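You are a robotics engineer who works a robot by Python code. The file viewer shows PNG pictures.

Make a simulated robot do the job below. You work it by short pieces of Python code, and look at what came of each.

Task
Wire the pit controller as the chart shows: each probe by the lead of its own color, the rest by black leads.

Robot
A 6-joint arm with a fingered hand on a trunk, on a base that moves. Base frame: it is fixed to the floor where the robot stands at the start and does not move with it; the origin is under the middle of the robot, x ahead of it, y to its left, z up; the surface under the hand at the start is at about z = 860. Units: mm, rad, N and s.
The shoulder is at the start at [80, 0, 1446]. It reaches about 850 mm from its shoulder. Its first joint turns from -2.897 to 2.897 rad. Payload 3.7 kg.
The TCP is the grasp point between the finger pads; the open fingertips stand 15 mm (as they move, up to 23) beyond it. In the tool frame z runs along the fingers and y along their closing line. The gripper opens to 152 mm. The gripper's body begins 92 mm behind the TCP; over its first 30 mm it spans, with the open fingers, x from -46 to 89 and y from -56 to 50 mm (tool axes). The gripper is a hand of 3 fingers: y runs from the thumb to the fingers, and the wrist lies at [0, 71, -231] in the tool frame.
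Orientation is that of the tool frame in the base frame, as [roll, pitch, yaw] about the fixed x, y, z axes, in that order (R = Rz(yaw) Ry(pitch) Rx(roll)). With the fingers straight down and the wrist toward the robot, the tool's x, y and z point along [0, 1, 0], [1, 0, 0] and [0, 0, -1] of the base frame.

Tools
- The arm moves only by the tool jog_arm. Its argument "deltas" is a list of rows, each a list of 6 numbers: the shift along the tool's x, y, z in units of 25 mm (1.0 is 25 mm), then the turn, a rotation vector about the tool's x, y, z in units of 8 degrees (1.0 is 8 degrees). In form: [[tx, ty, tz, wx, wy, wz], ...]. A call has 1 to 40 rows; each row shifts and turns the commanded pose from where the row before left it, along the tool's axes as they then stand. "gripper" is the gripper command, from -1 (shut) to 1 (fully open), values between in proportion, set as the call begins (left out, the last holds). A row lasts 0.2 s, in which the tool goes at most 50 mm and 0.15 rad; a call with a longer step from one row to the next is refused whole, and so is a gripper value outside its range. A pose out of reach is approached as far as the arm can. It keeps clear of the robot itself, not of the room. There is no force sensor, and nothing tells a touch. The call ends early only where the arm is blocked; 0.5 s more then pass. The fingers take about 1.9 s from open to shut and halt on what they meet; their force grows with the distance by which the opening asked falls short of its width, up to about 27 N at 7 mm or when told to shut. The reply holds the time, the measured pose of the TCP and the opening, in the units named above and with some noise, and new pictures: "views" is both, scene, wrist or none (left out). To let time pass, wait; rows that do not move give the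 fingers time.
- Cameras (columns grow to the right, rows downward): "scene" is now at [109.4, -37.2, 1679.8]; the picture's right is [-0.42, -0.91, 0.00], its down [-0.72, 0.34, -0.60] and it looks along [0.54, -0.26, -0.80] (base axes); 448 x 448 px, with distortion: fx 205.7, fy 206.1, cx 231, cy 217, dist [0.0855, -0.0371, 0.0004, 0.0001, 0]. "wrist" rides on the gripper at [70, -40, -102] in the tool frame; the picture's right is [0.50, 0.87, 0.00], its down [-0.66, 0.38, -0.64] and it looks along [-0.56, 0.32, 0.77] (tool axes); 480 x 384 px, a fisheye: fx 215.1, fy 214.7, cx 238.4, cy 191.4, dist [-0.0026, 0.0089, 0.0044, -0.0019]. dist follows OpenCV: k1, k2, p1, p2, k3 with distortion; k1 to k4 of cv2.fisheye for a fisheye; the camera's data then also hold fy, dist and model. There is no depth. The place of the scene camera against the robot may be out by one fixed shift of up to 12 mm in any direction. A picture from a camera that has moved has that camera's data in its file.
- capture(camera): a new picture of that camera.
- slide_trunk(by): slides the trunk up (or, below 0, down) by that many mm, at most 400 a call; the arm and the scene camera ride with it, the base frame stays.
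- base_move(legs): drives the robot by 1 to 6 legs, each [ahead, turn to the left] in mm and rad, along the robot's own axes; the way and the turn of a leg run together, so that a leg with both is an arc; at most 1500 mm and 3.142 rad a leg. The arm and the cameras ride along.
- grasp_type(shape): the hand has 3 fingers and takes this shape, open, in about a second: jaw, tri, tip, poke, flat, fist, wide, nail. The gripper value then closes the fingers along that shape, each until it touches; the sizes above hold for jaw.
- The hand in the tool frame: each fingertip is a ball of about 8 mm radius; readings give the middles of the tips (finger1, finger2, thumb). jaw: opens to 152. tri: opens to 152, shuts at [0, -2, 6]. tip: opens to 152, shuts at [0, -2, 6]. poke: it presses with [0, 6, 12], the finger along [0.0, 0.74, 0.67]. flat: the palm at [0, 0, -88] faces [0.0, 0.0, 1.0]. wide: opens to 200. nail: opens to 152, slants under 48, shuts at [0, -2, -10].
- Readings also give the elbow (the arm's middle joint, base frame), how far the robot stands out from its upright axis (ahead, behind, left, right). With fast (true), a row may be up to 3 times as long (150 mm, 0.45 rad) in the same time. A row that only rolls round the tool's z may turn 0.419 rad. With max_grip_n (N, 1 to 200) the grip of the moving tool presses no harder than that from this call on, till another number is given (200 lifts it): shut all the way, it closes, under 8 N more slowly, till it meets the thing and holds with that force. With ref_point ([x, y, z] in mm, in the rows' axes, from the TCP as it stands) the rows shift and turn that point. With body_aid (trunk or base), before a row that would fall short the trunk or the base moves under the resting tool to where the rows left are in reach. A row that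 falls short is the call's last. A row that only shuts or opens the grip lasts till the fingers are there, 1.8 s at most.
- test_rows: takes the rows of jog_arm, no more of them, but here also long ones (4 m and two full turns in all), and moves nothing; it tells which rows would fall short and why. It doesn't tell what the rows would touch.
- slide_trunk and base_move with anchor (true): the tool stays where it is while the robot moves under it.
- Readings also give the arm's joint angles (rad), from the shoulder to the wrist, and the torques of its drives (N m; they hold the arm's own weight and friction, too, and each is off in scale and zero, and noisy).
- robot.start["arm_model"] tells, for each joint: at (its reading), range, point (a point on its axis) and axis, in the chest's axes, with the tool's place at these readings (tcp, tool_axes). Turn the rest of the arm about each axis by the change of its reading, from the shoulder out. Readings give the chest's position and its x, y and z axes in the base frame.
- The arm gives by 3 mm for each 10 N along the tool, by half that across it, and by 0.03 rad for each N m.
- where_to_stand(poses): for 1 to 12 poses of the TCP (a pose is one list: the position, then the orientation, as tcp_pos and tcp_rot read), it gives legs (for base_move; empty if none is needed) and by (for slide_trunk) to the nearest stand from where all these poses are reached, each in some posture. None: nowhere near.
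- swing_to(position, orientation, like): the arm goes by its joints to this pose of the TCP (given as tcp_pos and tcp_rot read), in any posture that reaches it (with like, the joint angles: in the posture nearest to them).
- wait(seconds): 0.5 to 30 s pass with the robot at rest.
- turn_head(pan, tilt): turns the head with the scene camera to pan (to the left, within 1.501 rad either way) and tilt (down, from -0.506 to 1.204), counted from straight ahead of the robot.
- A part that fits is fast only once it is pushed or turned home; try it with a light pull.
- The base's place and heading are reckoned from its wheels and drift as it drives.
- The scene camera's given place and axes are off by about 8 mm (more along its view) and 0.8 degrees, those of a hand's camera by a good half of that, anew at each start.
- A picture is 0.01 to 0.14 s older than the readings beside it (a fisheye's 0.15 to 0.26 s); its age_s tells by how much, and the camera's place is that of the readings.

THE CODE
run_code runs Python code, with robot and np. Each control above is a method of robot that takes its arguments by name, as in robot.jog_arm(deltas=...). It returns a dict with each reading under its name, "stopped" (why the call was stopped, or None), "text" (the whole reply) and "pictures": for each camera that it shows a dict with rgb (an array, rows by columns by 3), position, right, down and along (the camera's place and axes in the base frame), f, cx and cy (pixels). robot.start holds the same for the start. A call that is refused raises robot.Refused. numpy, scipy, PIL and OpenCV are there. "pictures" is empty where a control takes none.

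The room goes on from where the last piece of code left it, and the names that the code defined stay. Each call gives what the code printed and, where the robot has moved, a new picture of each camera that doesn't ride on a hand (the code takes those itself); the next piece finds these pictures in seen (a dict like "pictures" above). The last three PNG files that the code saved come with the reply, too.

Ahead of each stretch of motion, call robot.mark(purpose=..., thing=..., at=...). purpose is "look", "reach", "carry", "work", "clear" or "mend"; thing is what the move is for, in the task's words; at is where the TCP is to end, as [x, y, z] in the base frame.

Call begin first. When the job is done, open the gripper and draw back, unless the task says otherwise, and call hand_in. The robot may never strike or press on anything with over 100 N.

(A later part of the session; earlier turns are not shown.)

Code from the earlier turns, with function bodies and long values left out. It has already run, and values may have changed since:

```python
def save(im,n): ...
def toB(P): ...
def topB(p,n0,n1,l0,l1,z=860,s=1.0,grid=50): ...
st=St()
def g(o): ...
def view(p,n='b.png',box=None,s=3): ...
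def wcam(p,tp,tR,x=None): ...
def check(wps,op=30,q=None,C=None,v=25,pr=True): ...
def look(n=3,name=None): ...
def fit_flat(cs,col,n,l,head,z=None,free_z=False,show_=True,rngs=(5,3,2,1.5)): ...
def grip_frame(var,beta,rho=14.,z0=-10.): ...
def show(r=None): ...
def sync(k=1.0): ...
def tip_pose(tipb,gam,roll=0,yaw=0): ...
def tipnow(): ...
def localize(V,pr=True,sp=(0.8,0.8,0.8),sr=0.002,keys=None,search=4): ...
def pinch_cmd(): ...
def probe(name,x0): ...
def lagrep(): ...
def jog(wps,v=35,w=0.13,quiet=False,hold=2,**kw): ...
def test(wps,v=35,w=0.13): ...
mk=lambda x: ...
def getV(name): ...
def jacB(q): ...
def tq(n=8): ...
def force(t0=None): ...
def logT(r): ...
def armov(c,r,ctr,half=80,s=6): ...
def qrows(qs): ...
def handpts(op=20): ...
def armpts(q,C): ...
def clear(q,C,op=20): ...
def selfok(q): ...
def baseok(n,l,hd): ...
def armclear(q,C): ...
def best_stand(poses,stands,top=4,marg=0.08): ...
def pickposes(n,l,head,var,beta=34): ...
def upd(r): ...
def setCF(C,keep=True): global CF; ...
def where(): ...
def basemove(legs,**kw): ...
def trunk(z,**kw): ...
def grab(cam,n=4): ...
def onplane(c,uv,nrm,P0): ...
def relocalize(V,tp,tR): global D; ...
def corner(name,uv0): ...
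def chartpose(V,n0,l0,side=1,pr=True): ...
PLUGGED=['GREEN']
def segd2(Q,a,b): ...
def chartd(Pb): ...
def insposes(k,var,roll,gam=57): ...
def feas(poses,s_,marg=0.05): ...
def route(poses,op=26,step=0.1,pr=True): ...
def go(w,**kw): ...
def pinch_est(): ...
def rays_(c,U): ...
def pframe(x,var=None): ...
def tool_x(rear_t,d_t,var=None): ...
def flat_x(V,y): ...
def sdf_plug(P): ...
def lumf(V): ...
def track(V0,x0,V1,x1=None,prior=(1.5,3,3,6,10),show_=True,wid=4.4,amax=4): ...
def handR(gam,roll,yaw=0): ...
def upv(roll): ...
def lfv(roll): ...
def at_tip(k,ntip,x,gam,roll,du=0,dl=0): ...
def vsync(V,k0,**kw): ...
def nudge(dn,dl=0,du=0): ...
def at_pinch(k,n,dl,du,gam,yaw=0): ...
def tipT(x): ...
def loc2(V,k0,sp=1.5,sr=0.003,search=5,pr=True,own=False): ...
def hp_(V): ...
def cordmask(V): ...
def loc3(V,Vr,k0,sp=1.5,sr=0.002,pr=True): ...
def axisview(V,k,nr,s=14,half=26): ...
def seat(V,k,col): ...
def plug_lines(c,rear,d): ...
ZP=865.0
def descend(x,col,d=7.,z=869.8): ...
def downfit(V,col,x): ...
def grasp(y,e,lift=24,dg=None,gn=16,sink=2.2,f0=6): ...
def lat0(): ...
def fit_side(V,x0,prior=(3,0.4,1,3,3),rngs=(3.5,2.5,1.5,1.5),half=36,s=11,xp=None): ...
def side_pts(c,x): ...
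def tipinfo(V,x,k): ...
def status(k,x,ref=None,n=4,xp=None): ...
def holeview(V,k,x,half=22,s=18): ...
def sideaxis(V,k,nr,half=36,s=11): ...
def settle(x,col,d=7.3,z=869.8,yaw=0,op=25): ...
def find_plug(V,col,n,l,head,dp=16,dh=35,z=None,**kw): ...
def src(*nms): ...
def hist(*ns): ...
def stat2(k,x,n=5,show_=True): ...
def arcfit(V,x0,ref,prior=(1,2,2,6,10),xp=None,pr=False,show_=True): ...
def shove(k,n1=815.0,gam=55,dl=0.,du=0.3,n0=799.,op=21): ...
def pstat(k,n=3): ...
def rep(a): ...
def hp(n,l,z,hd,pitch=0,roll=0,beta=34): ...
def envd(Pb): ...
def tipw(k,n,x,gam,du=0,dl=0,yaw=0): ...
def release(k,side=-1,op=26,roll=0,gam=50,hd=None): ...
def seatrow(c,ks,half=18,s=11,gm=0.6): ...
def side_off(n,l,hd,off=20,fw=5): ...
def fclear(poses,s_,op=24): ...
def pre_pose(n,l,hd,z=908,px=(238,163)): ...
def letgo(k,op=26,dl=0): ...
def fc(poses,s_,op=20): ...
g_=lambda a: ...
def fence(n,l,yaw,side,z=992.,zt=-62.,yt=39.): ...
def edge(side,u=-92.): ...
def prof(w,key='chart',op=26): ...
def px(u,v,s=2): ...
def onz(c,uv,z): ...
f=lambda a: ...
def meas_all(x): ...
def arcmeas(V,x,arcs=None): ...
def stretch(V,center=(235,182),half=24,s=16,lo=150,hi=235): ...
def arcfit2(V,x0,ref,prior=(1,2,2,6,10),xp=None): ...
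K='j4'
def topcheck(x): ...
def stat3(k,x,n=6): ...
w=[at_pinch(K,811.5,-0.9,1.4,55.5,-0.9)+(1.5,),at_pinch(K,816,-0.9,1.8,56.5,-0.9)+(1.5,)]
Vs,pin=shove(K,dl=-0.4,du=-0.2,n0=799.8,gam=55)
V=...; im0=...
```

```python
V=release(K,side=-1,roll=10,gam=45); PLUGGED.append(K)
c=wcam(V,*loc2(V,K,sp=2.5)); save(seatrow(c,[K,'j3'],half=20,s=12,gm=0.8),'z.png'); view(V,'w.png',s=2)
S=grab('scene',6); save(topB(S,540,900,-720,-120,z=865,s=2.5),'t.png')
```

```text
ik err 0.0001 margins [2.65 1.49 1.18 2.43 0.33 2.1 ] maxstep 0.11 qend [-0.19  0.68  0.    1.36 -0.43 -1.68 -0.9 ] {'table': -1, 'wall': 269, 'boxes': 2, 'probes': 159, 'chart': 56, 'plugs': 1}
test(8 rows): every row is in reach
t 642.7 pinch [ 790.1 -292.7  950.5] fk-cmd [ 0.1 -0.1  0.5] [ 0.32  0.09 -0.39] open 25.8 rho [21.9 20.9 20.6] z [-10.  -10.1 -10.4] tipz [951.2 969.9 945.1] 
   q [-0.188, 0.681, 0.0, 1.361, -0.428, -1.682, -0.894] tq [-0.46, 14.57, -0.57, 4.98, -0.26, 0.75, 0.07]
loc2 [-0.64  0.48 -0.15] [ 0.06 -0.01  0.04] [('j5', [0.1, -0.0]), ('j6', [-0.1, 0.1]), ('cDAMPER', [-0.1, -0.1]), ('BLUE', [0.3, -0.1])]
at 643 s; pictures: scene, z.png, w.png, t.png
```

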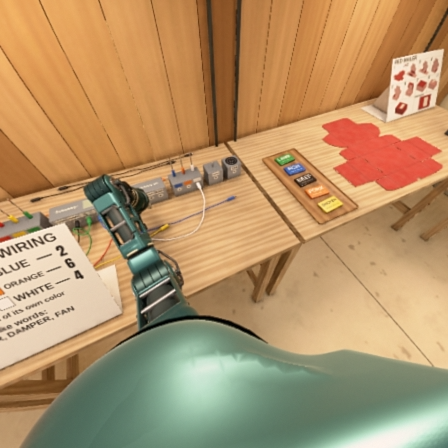

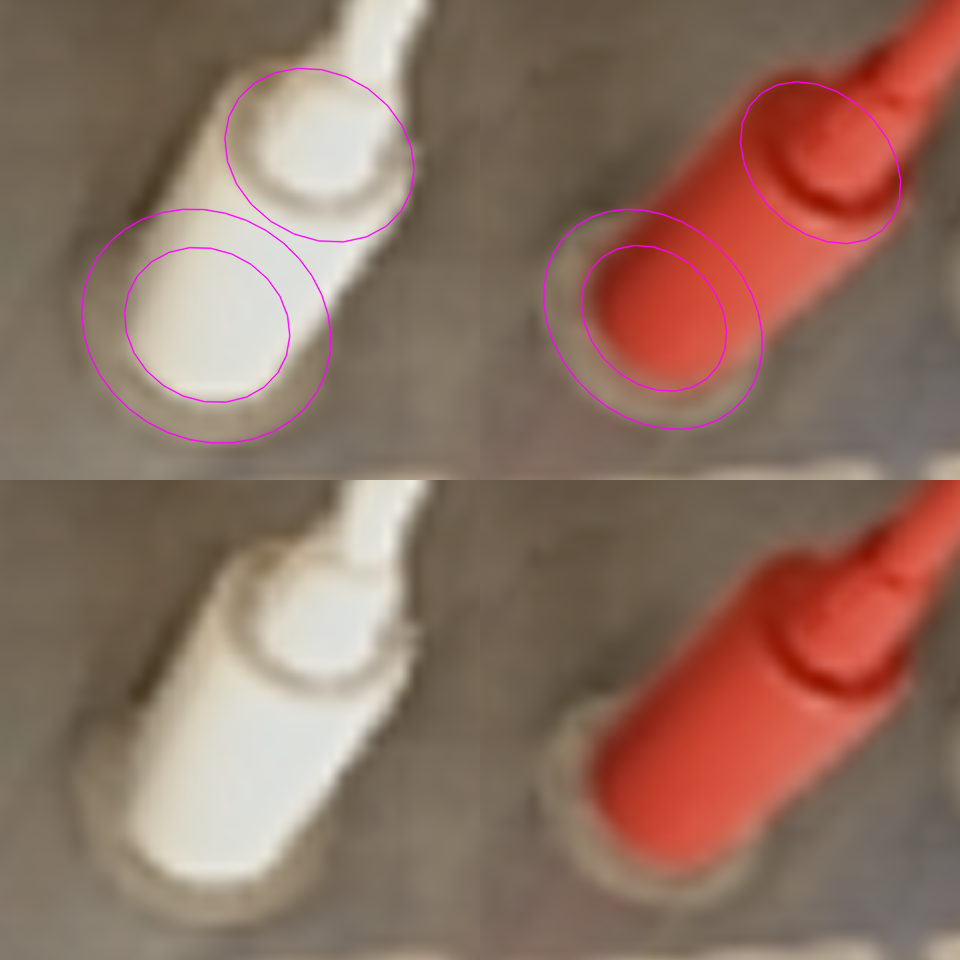

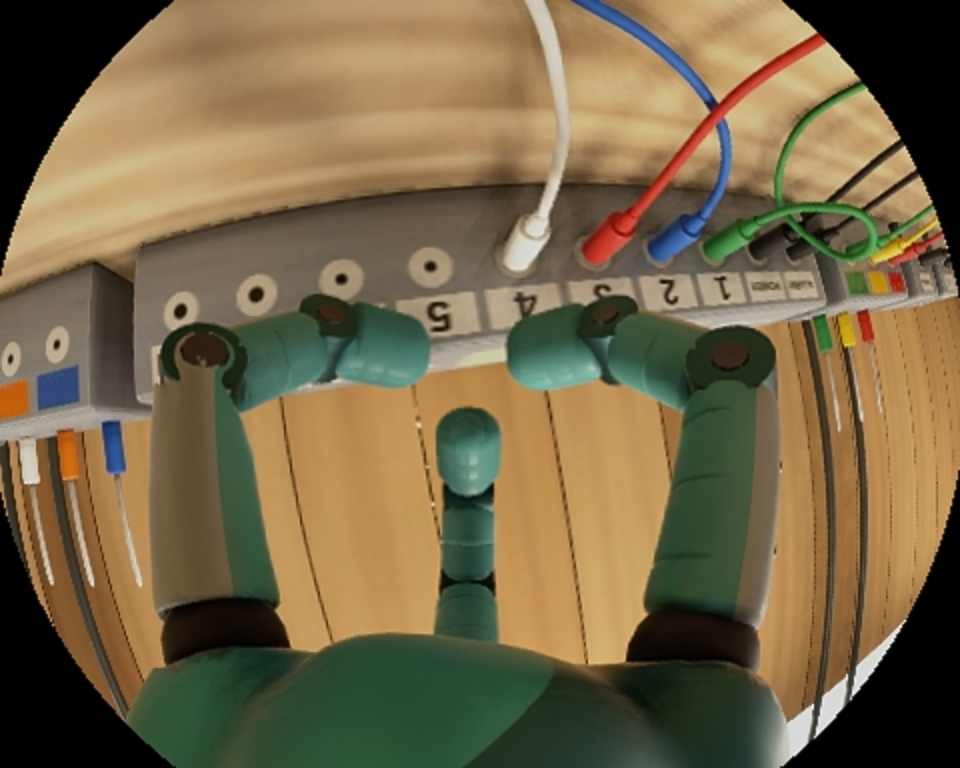

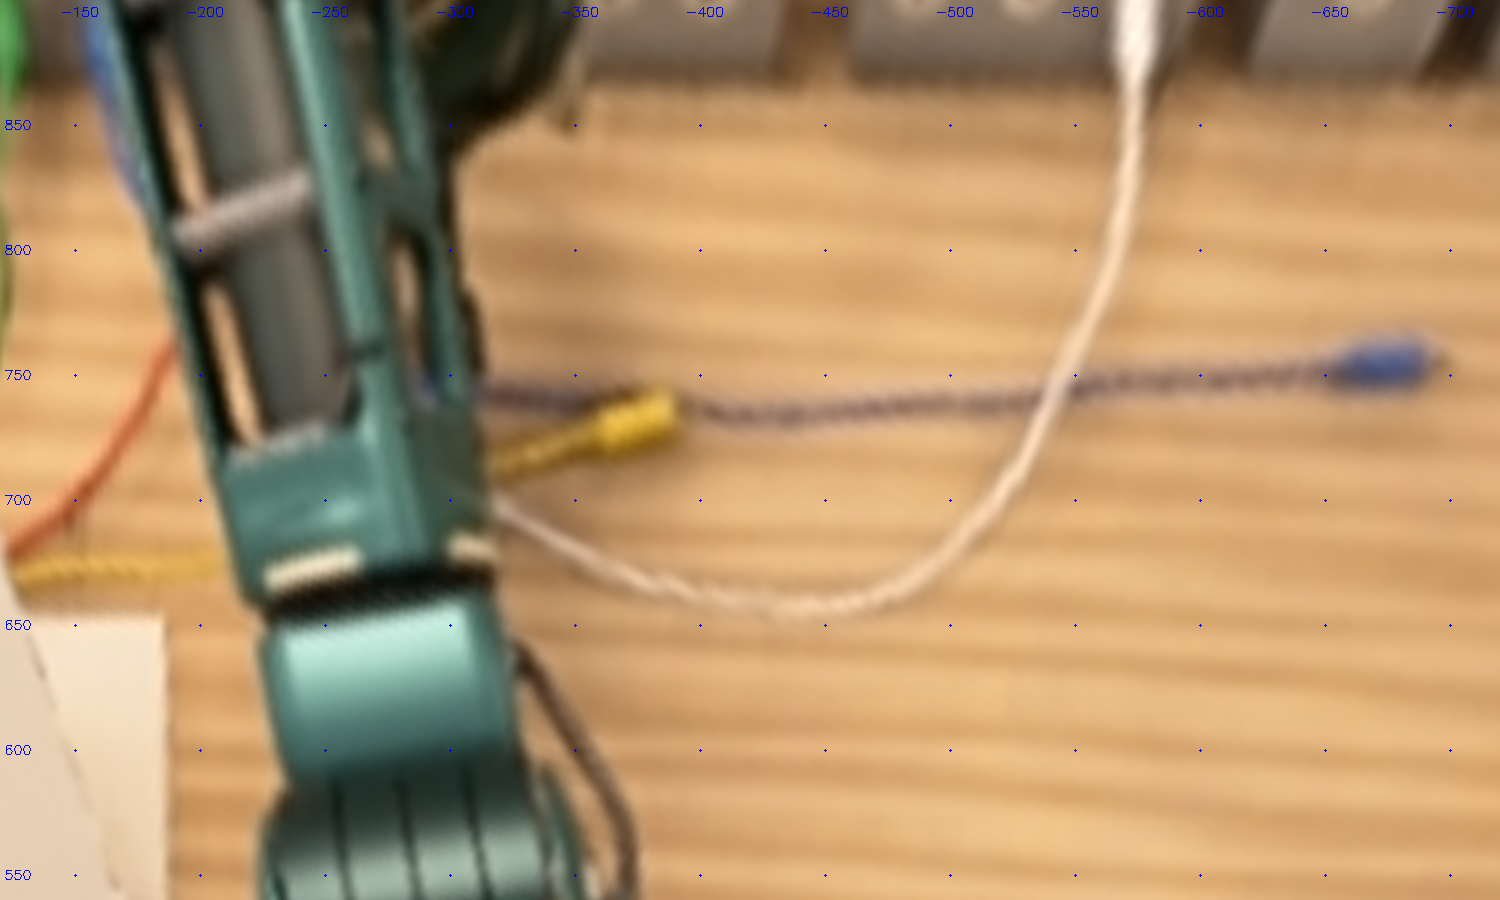

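```python
VAR='f1'; TIPL=41.5; ROLL=0
pp=pre_pose(702,-352,-78)
w,cl=route([hp(745,-330,975,-45,8),pp],op=30)
print([tuple(toB(p+R@grip_frame(VAR,0)[0]).round().astype(int).tolist()) for p,R,_ in w[::3]])
for h in(-72,-85,-95): print(h,fc(pickposes(686,-359,h,'f1'),(97,-372,-0.8,1300),26))
robot.mark(purpose='reach',thing='loose plug of the yellow lead',at=list(map(float,pp[0])))
if min(cl.values())>8 and go(w,hold=3,gripper=g(30)):
    V=look(5,'yR'); view(V,'w.png',s=2); x=find_plug(V,'yellow',703,-352,-72,dp=14,dh=20,z=ZP); save(topB(V,620,780,-440,-260,z=862,s=5,grid=20),'t.png')
```

```text
rows 31 qend [-0.26  0.58  0.    1.43 -0.18 -1.42  2.44] {'table': 36, 'wall': 263, 'boxes': 35, 'probes': 113, 'chart': 28, 'plugs': 42} selfok True
[(805, -299, 963), (818, -304, 982), (824, -315, 998), (823, -328, 1008), (816, -340, 1012), (803, -348, 1008), (786, -351, 1000), (766, -345, 987), (745, -330, 975), (727, -335, 940), (711, -334, 908)]
-72 ([-0.2, 0.44, 1.54, -0.09, -1.37, 2.3], 0.5, {'boxes': 86, 'chart': 60})
-85 ([-0.23, 0.5, 1.44, -0.24, -1.36, 2.54], 0.46, {'boxes': 81, 'chart': 42})
-95 ([-0.25, 0.55, 1.34, -0.34, -1.37, 2.73], 0.27, {'boxes': 79, 'chart': 33})
test(31 rows): every row is in reach
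t 649.9 pinch [ 711.2 -332.9  908.3] fk-cmd [0.1 0.8 0.2] [ 0.29  0.06 -0.15] open 29.3 rho [23.1 22.7 24. ] z [-10.2  -9.8  -9.3] tipz [925.2 905.3 905. ] 
   q [-0.255, 0.585, 0.0, 1.428, -0.18, -1.421, 2.445] tq [-0.2, 14.63, -0.58, 4.98, -0.24, 0.62, -0.21]
coarse [   0.97  704.   -363.    -76.  ]
plug yellow rear n,l,head,z [ 703.5 -363.2  -75.4  865. ] sd [0.15 0.15 0.55 0.01] med 0.11 [32]
at 650 s; pictures: scene, w.png, fit.png, t.png
```

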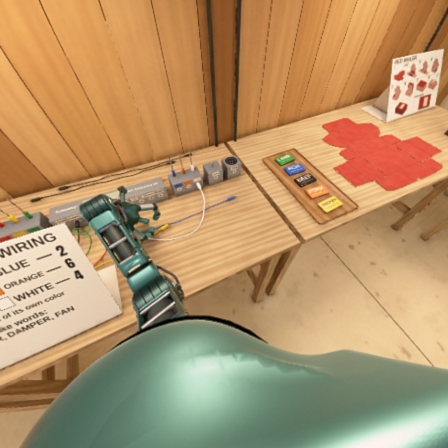

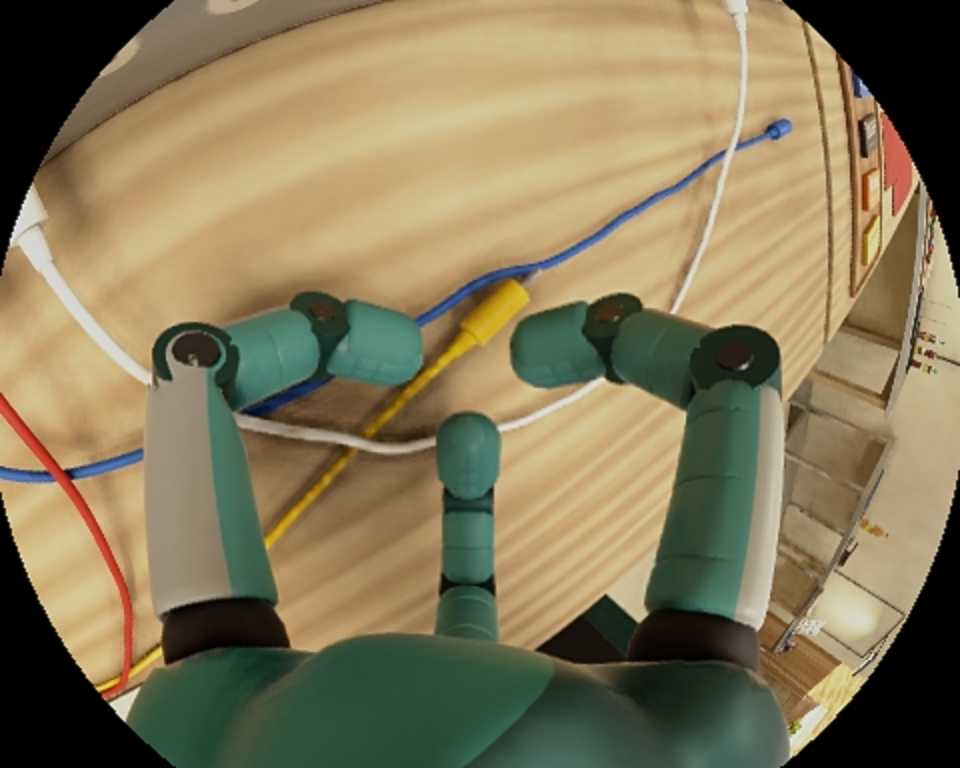

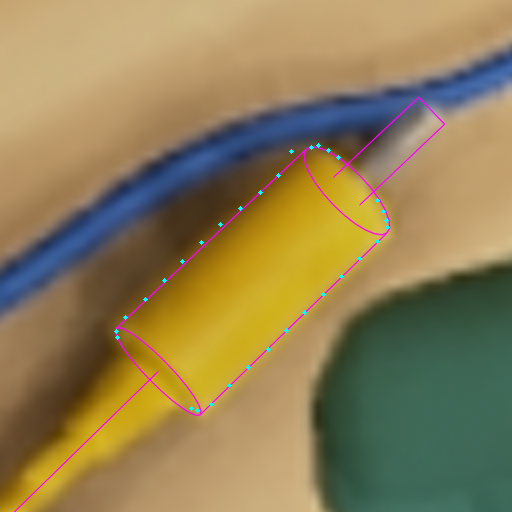

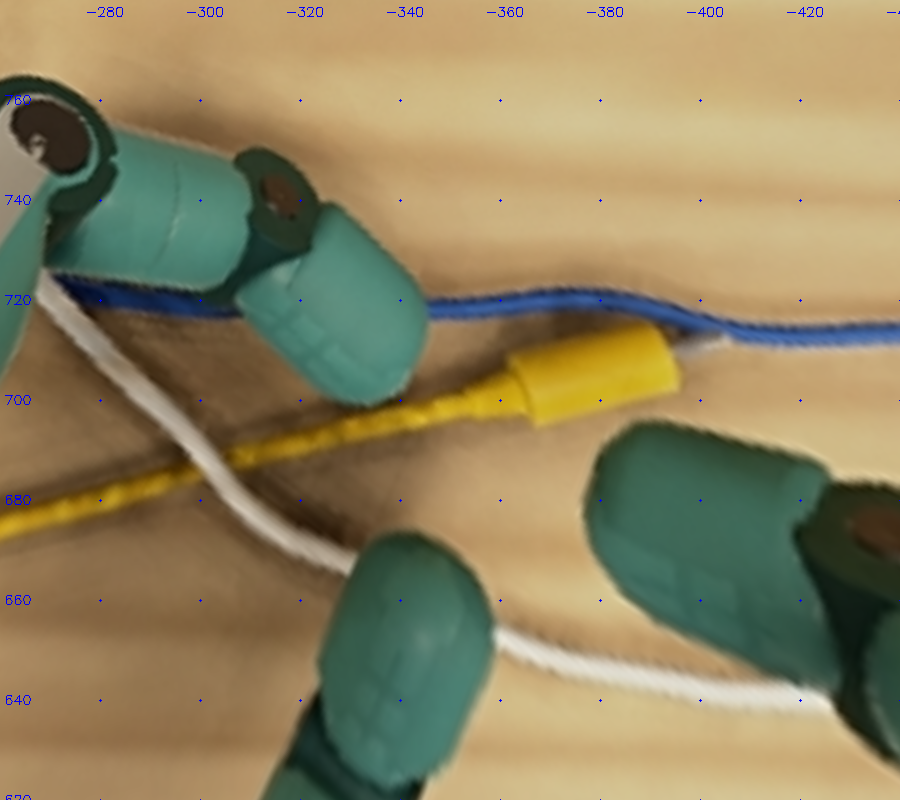

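```python
sync()
w=[hp(706,-371,888,-78)+(14,),hp(706,-372,875,-78)+(7,),hp(692,-373,874.6,-80)+(6,),hp(679,-373,874.0,-83)+(6,)]
check(w,op=30)
robot.mark(purpose='work',thing='draw the yellow plug clear of the blue cord',at=list(map(float,w[-1][0])))
jog(w,hold=3)
V=look(5,'yR2'); view(V,'w.png',s=2); x=find_plug(V,'yellow',688,-364,-80,dp=12,dh=24,z=ZP); save(topB(V,620,780,-440,-260,z=862,s=5,grid=20),'t.png')
```

```text
ik err 0.0000 margins [2.64 1.61 1.05 2.66 0.61 0.53] maxstep 0.06 qend [-0.2   0.46  0.    1.52 -0.2  -1.39  2.47] {'table': 2, 'wall': 317, 'boxes': 68, 'probes': 154, 'chart': 47, 'plugs': 52}
t 653.0 pinch [ 679.5 -373.   874.2] fk-cmd [ 0.5 -0.   0.2] [0.25 0.07 0.  ] open 29.6 rho [23.1 22.7 22.8] z [-10.2  -9.8  -9.9] tipz [891.2 871.3 871.5] 
   q [-0.194, 0.461, 0.0, 1.517, -0.194, -1.391, 2.471] tq [0.11, 12.62, -0.69, 4.28, -0.32, 0.46, -0.15]
coarse [   0.78  683.5  -368.5   -80.  ]
plug yellow rear n,l,head,z [ 682.9 -367.2  -80.9  865. ] sd [0.26 0.13 0.87 0.01] med 0.17 [25]
at 653 s; pictures: scene, w.png, fit.png, t.png
```

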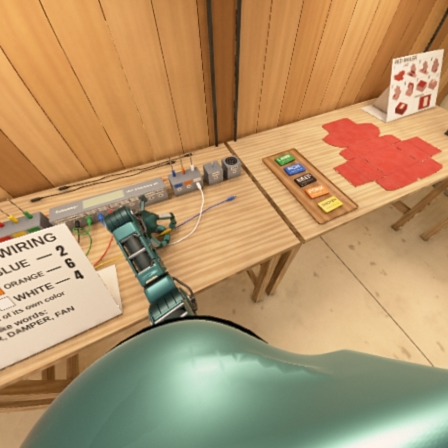

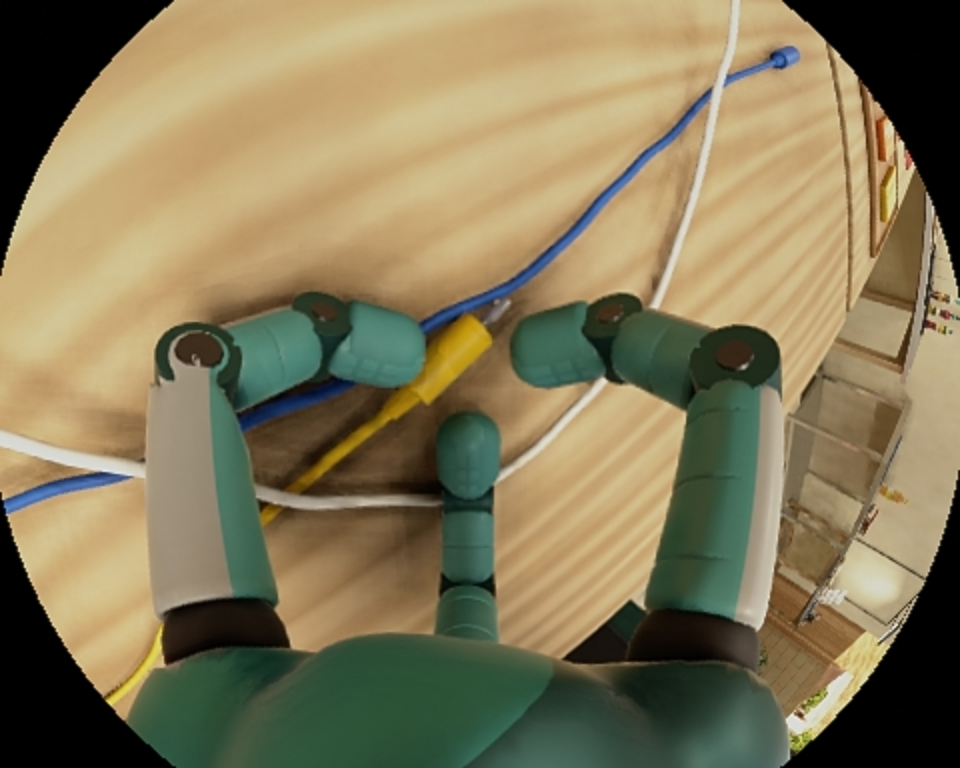

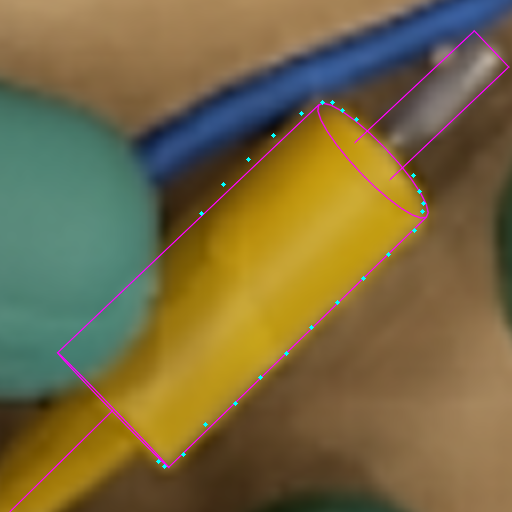

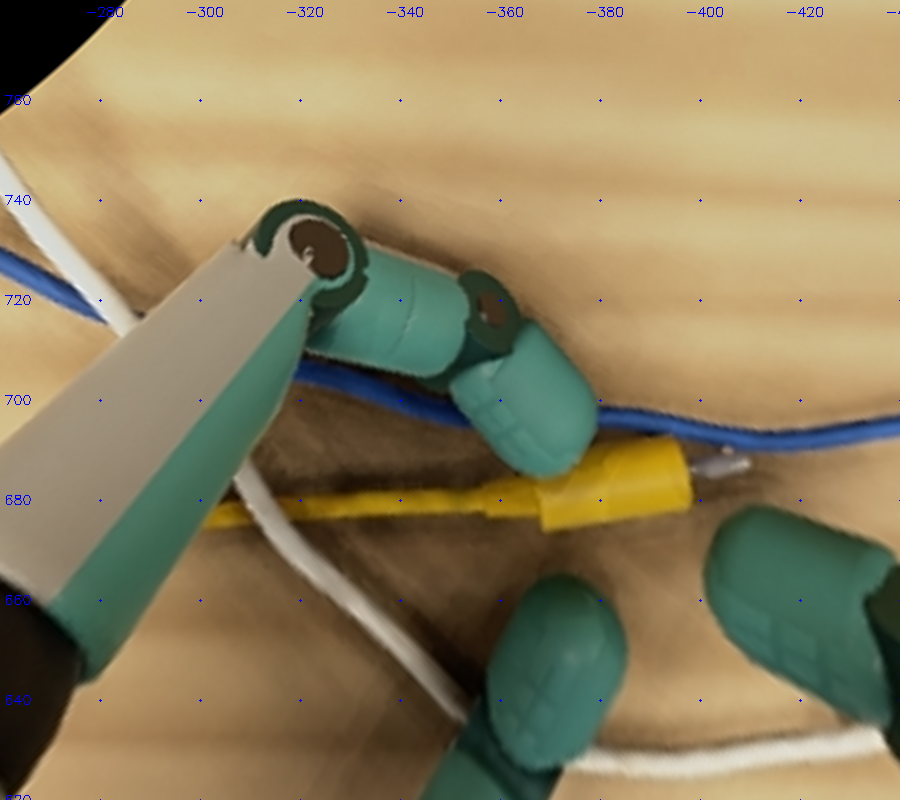

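```python
sync()
w=[hp(682,-373,874.7,-83)+(3,),hp(694.5,-372,875.3,-83)+(4,),hp(694.5,-372,884,-83)+(6,)]
check(w,op=44)
robot.mark(purpose='mend',thing='blue cord, dragged along with the yellow plug',at=list(map(float,w[-1][0])))
jog(w,hold=2,gripper=g(45))
V=look(5,'yR3'); view(V,'w.png',s=2); x=find_plug(V,'yellow',683,-367,-81,dp=10,dh=16,z=ZP); save(topB(V,620,780,-440,-260,z=862,s=5,grid=20),'t.png')
```

```text
ik err 0.0001 margins [2.67 1.62 1.06 2.66 0.62 0.53] maxstep 0.06 qend [-0.19  0.51  0.    1.46 -0.2  -1.39  2.47] {'table': 0, 'wall': 329, 'boxes': 76, 'probes': 155, 'chart': 60, 'plugs': 71}
t 655.0 pinch [ 693.3 -371.7  882.1] fk-cmd [-1.2  0.3 -1.9] [-0.04 -0.27  0.08] open 47.2 rho [30.7 31.6 30.9] z [-9.9 -9.9 -9.5] tipz [903.1 877.  877.2] 
   q [-0.194, 0.504, 0.0, 1.468, -0.199, -1.381, 2.471] tq [-0.17, 13.74, -0.62, 4.79, -0.3, 0.69, -0.2]
coarse [   0.77  682.   -366.5   -77.  ]
plug yellow rear n,l,head,z [ 682.8 -367.   -81.2  865. ] sd [0.15 0.1  0.52 0.01] med 0.10 [32]
at 655 s; pictures: scene, w.png, fit.png, t.png
```

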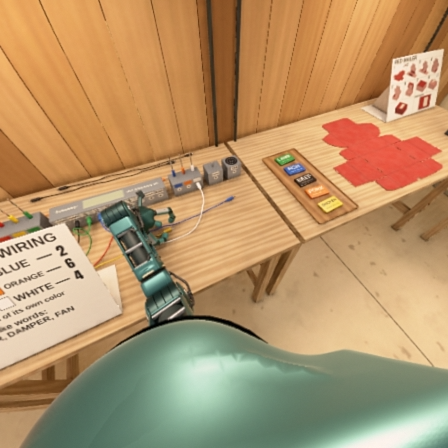

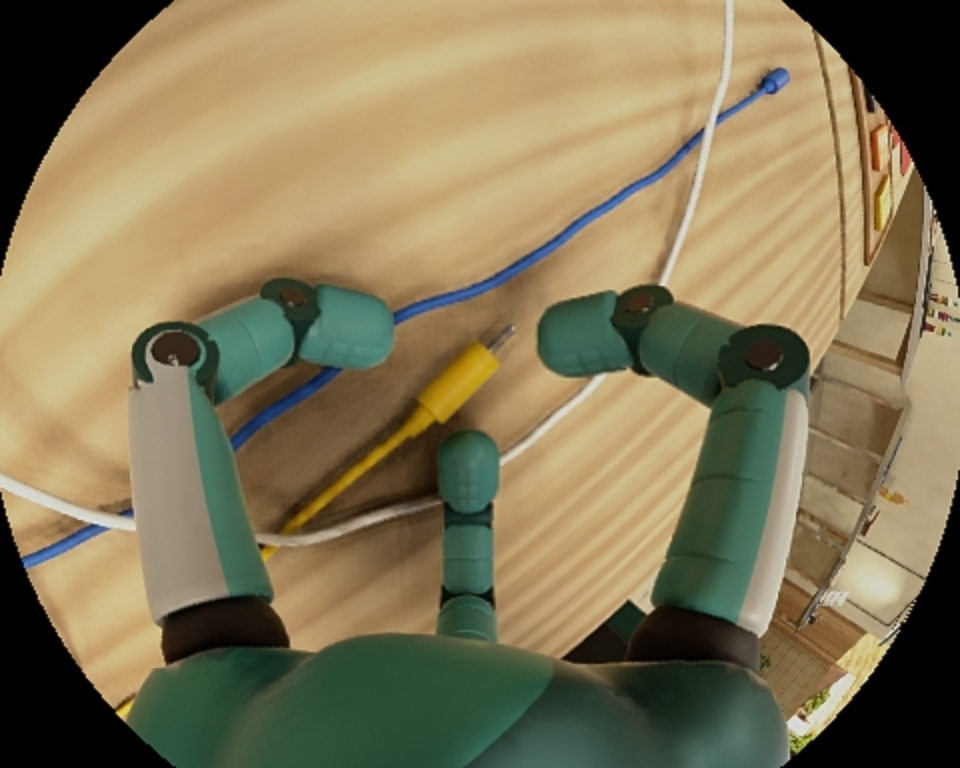

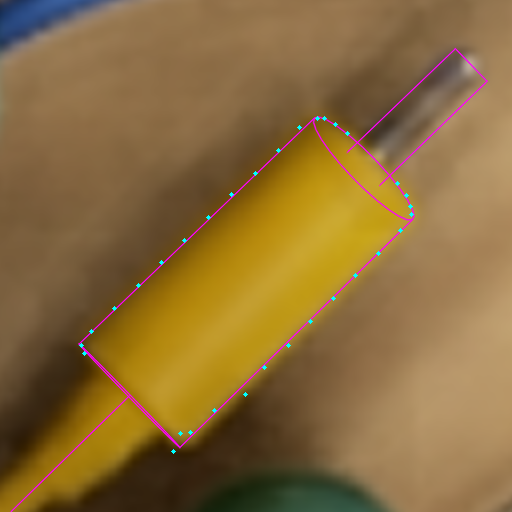

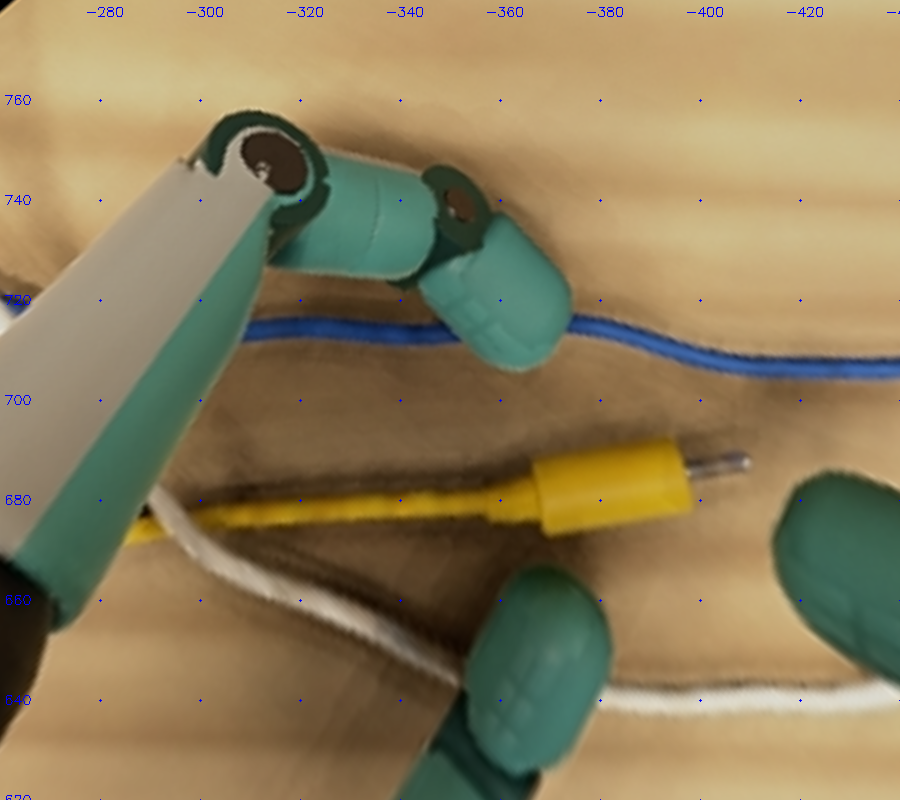

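```python
sync(); hd=-81.2
robot.mark(purpose='work',thing='sweep the neighbouring cords away from the yellow plug',at=list(map(float,hp(689,-374,874,hd)[0])))
jog([hp(686,-374,882,hd)+(6,),hp(684,-374.3,880,hd)+(4,),hp(684,-374.3,872.6,hd)+(4,)],hold=2,gripper=g(18),quiet=True); show()
jog([hp(687,-373.8,875,hd)+(9,),hp(692,-373,875.3,hd)+(5,),hp(692,-373,875.3,hd),hp(691,-373,884,hd)+(9,)],hold=2,gripper=g(46))
V=look(5,'yR4'); view(V,'w.png',s=2); x=find_plug(V,'yellow',683,-367,-81,dp=10,dh=16,z=ZP); save(topB(V,600,780,-440,-260,z=862,s=5,grid=20),'t.png')
```

```text
t 656.5 pinch [ 684.8 -375.2  874.5] fk-cmd [ 0.7 -0.9  2. ] [-0.22 -0.01 -0.32] open 17.3 rho [15.7 15.7 17. ] z [-10.1 -10.1 -10.3] tipz [887.4 874.1 874.2] 
   q [-0.188, 0.468, 0.0, 1.501, -0.185, -1.377, 2.442] tq [-0.36, 12.96, -0.47, 5.1, -0.15, 0.71, -0.18]
t 658.0 pinch [ 691.9 -373.6  885.1] fk-cmd [ 0.8 -0.6  1.1] [-0.15 -0.06 -0.27] open 47.8 rho [31.8 31.1 31.4] z [ -9.8 -10.1 -10.3] tipz [906.7 880.7 880.5] 
   q [-0.188, 0.497, 0.0, 1.492, -0.183, -1.396, 2.438] tq [-0.62, 12.99, -0.77, 5.0, -0.28, 0.74, -0.14]
coarse [   0.85  683.5  -368.    -81.  ]
plug yellow rear n,l,head,z [ 683.2 -367.3  -80.7  865. ] sd [0.16 0.1  0.54 0.01] med 0.15 [32]
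at 658 s; pictures: scene, w.png, fit.png, t.png
```

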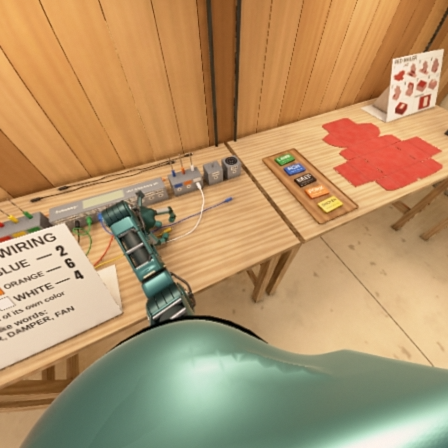

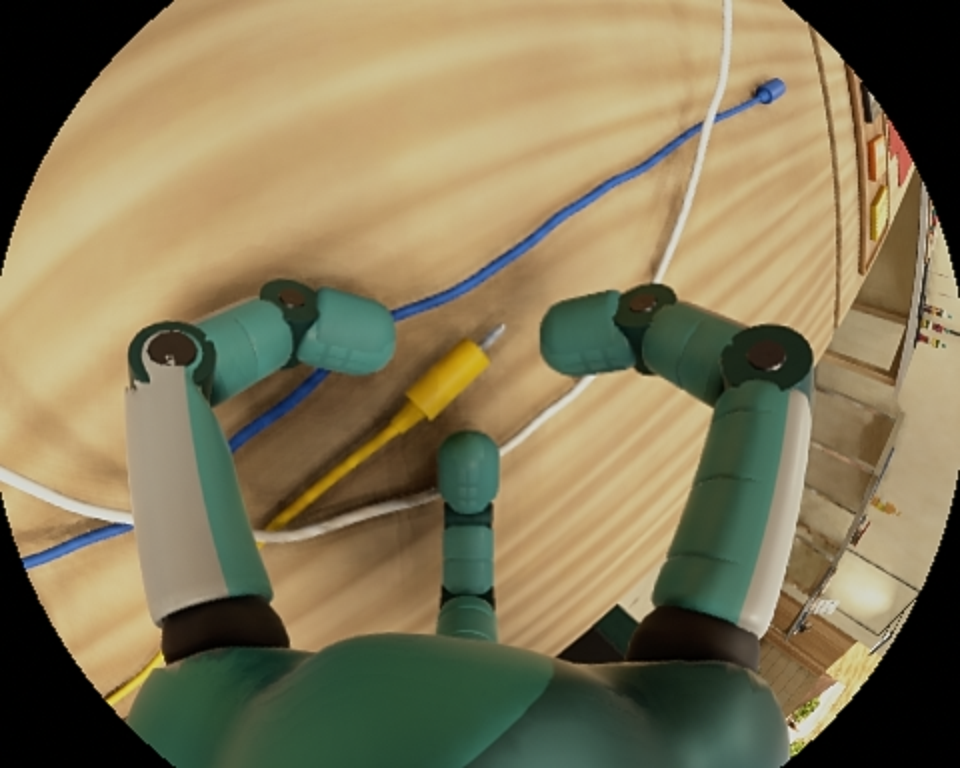

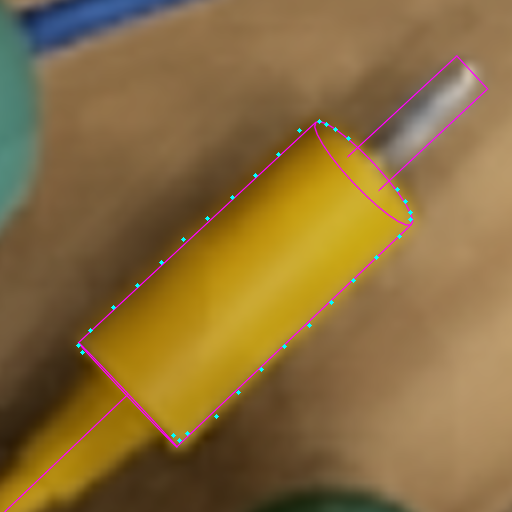

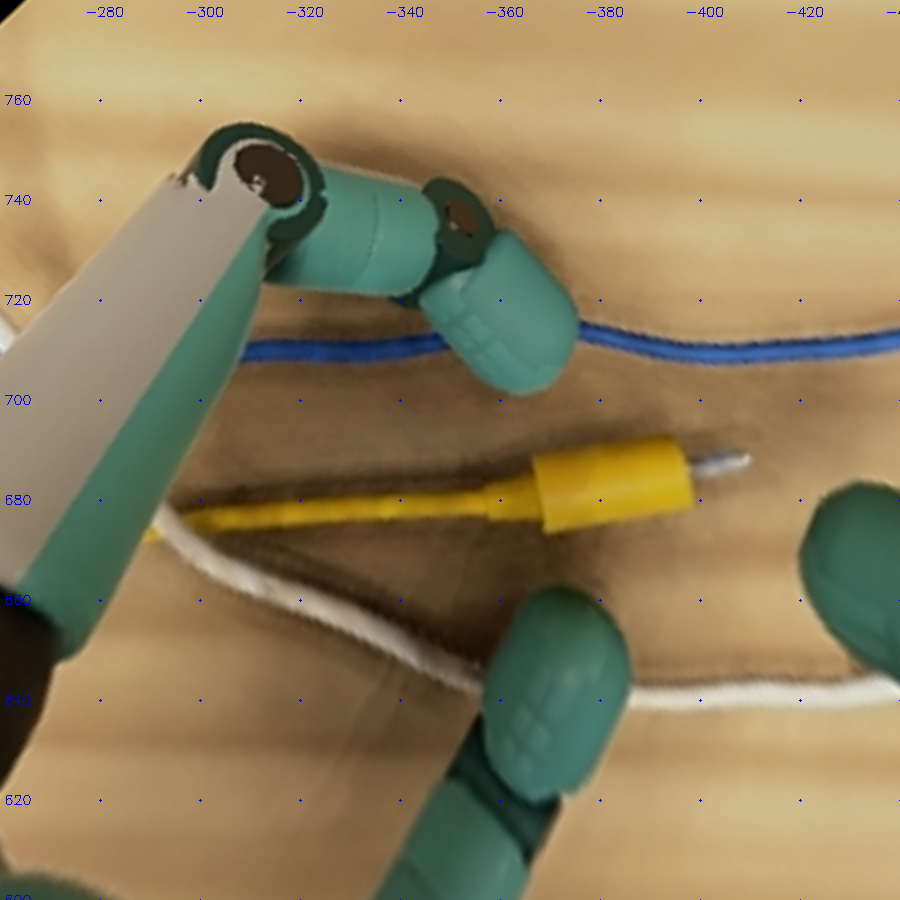

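```python
sync(); hd=x[2]; pb=x[:2]+7.3*np.array([np.cos(np.radians(hd)),np.sin(np.radians(hd))])
w=[hp(*pb,884,hd,0,3,31)+(5,),hp(*pb,880,hd,0,3,31)+(4,),hp(*pb,869.5,hd,0,3,31)+(5.3,)]
check(w,op=23)
robot.mark(purpose='reach',thing='loose plug of the yellow lead',at=list(map(float,w[-1][0])))
jog(w,hold=3,gripper=g(23))
Vd=look(6,'down'); y=fit_flat(Vd,'yellow',x[0],x[1],x[2],z=865,rngs=(3,2,1.5))
pe=toB(Vd['tp']+Vd['tR']@grip_frame(VAR,0)[0]); dd=pe[:2]-y[:2]; h=np.radians(y[2]); e=np.array([dd@[np.cos(h),np.sin(h)],dd@[-np.sin(h),np.cos(h)]]); print(e,pe); view(Vd,'w.png',s=2)
```

```text
ik err 0.0001 margins [2.7  1.58 0.97 2.75 0.62 0.57] maxstep 0.04 qend [-0.16  0.43  0.    1.56 -0.11 -1.34  2.43] {'table': -3, 'wall': 344, 'boxes': 89, 'probes': 162, 'chart': 76, 'plugs': 87}
t 660.1 pinch [ 684.3 -375.1  872.1] fk-cmd [-0.1 -0.6  2.6] [-0.12  0.48  0.15] open 21.6 rho [19.9 18.  19.3] z [-10.4  -9.5  -9.3] tipz [886.3 869.8 870.8] 
   q [-0.159, 0.436, 0.0, 1.553, -0.112, -1.351, 2.424] tq [-0.37, 9.61, -0.6, 2.48, 0.38, 0.2, 0.19]
plug yellow rear n,l,head,z [ 684.  -367.4  -80.5  865. ] sd [0.24 0.16 0.75 0.01] med 0.18 [22]
[ 7.66830563 -0.93025467] [ 684.30410292 -375.09736287  872.05800741]
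at 660 s; pictures: scene, fit.png, w.png
```

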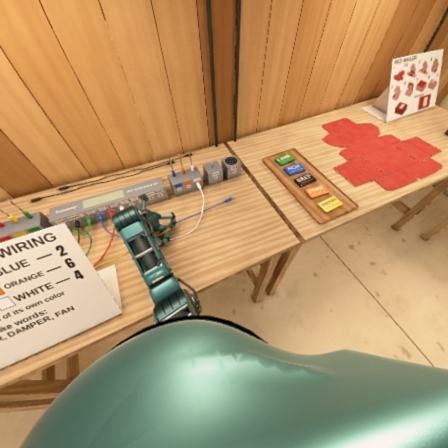

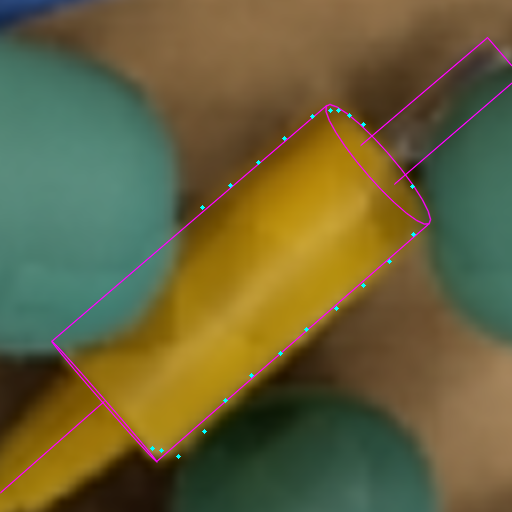

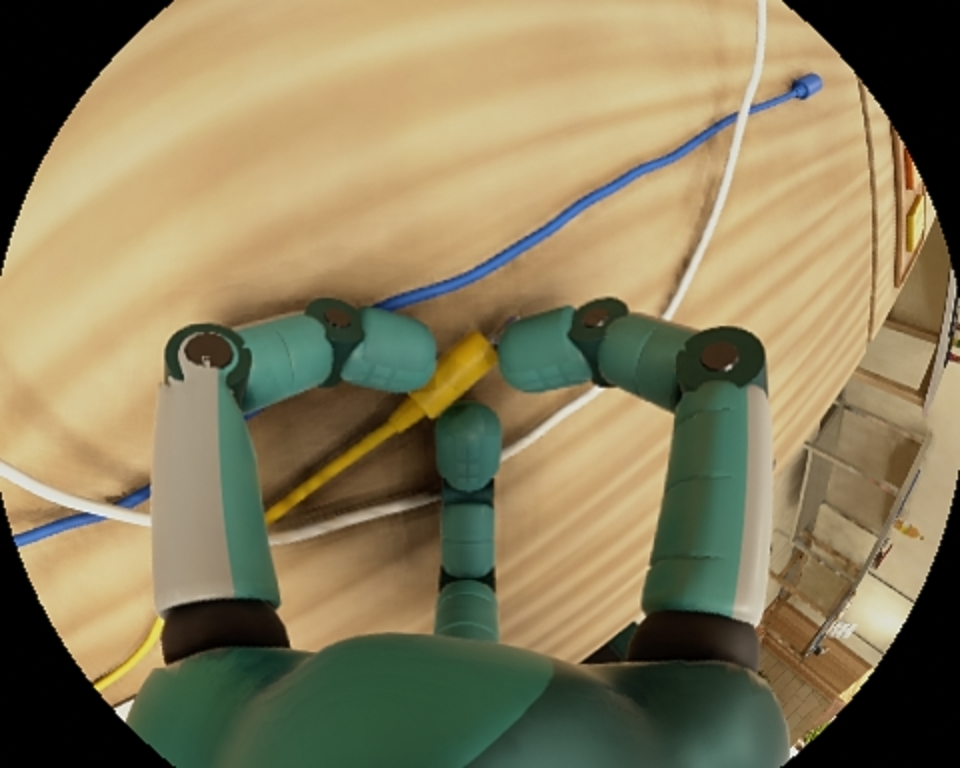

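```python
V=grasp(y,e,dg=7.3,sink=2.4,lift=26); WPIN=0.7
xt,im=fit_side(V,[-6.5,lat0(),-5,1,36],xp=[-6.5,lat0(),-5,1.5,36],half=44,s=10); save(im,'fit2.png'); print(st.tips,topcheck(xt)); view(V,'w.png',s=2)
```

```text
closed 10.2 [  6.2   2.2 -13.1 -13.6   8.3  -9.8   0.2 -13.9  -9.3] [ 684.  -373.4  871.7]
lifted 10.0
t 664.0 pinch [ 684.8 -374.4  895.6] fk-cmd [-0.5 -0.4  0.1] [-0.29  0.31  0.08] open 7.8 rho [ 0.5 16.5 14.4] z [-19.1  -9.   -8.7] tipz [907.  893.1 894.9] 
   q [-0.162, 0.457, 0.0, 1.609, -0.115, -1.424, 2.417] tq [-0.35, 12.89, -0.79, 4.9, -0.23, 0.78, -0.21]
side fit [-6.15 -0.3  -6.86 -1.51 31.23] n 33 med 0.15
[[ -0.2   0.5 -19.1]
 [-14.7   7.6  -9. ]
 [  0.  -14.4  -8.7]] 18.6
at 664 s; pictures: scene, fit2.png, w.png
```

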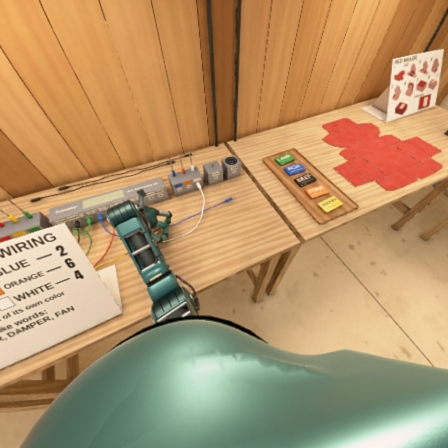

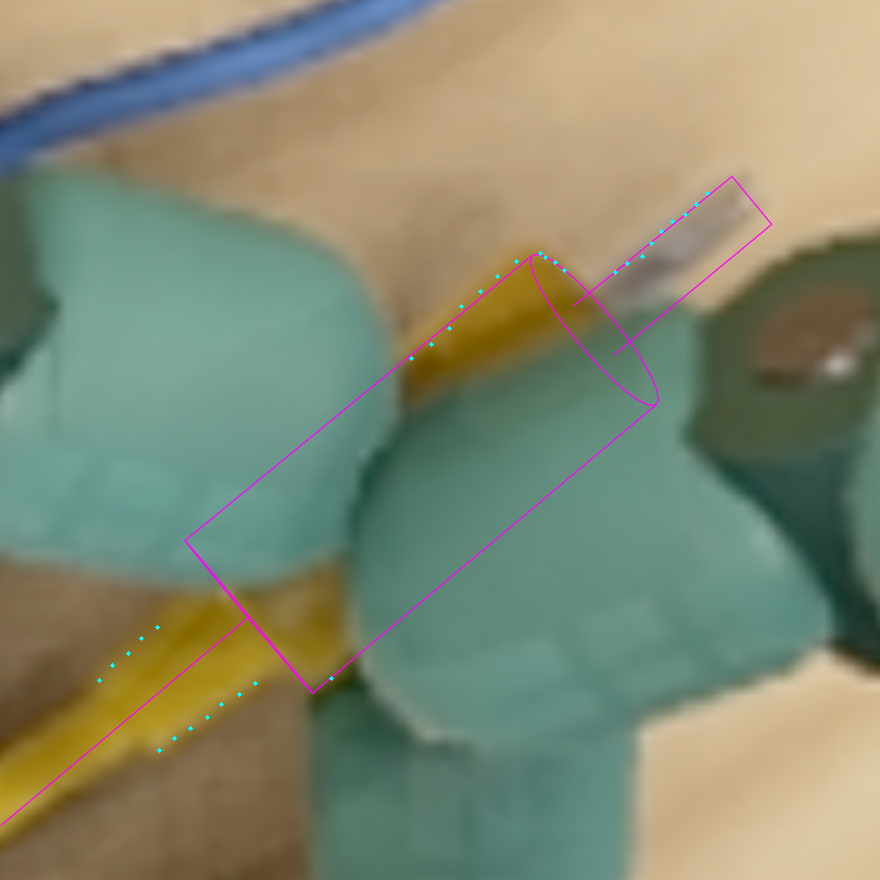

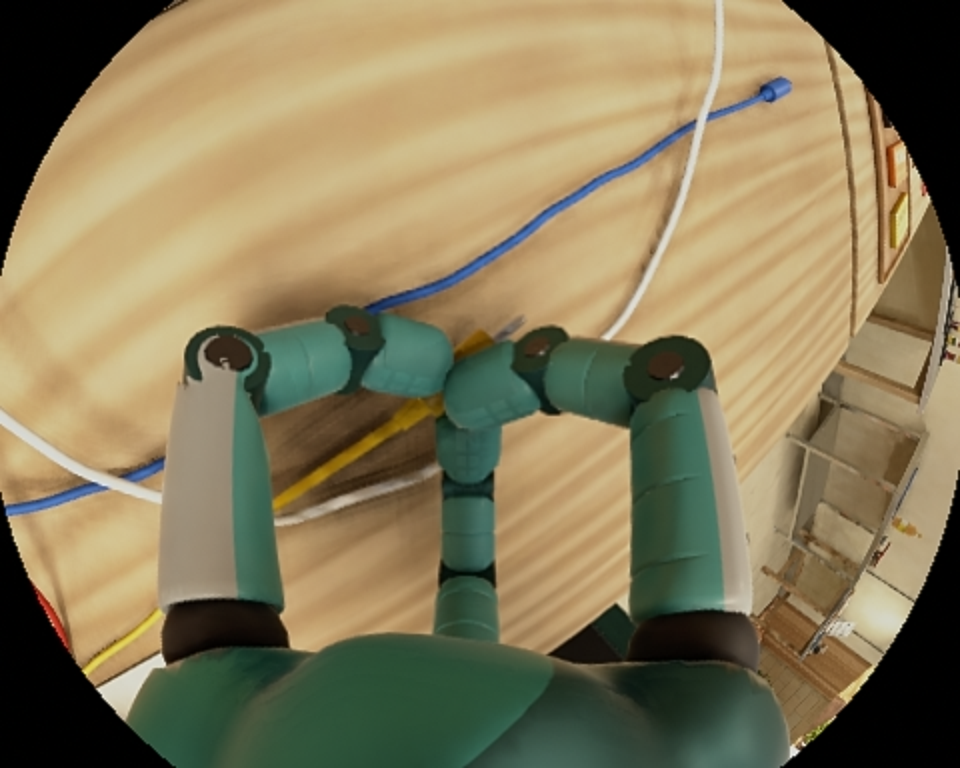

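```python
XP=xt.copy(); K='j5'; ROLL=29
tg=at_tip(K,829,xt,43,ROLL)
w,cl=route([hp(700,-352,915,-62,0,3,32),hp(722,-325,925,-35,3,8,34)],op=10); w=[(p,R,30) for p,R,_ in w]
robot.mark(purpose='carry',thing='yellow plug to jack 5',at=list(map(float,tg[0])))
if min(cl.values())>8 and go(w,hold=1):
    V=look(5,'mid'); view(V,'w.png',s=2); x_,im=fit_side(V,xt,xp=XP,half=44,s=10); save(im,'fit2.png'); print(st.tips)
```

```text
rows 8 qend [-0.09  0.43  0.    1.71  0.4  -1.47  1.64] {'table': 31, 'wall': 339, 'boxes': 89, 'probes': 170, 'chart': 77, 'plugs': 74} selfok True
test(8 rows): every row is in reach
t 666.0 pinch [ 721.2 -324.5  924.9] fk-cmd [-0.8  0.5 -0.2] [-0.15  0.41  0.2 ] open 7.3 rho [ 1.6 16.5 14.4] z [-16.9  -9.   -8.7] tipz [933.7 921.1 925.4] 
   q [-0.089, 0.433, 0.0, 1.709, 0.4, -1.484, 1.644] tq [-0.07, 12.76, -0.85, 5.19, 0.37, 0.78, -0.19]
side fit [-6.79 -0.22 -7.39 -3.58 28.19] n 35 med 0.18
[[ -1.   -1.2 -16.9]
 [-14.7   7.6  -9. ]
 [  0.  -14.4  -8.7]]
at 666 s; pictures: scene, w.png, fit2.png
```

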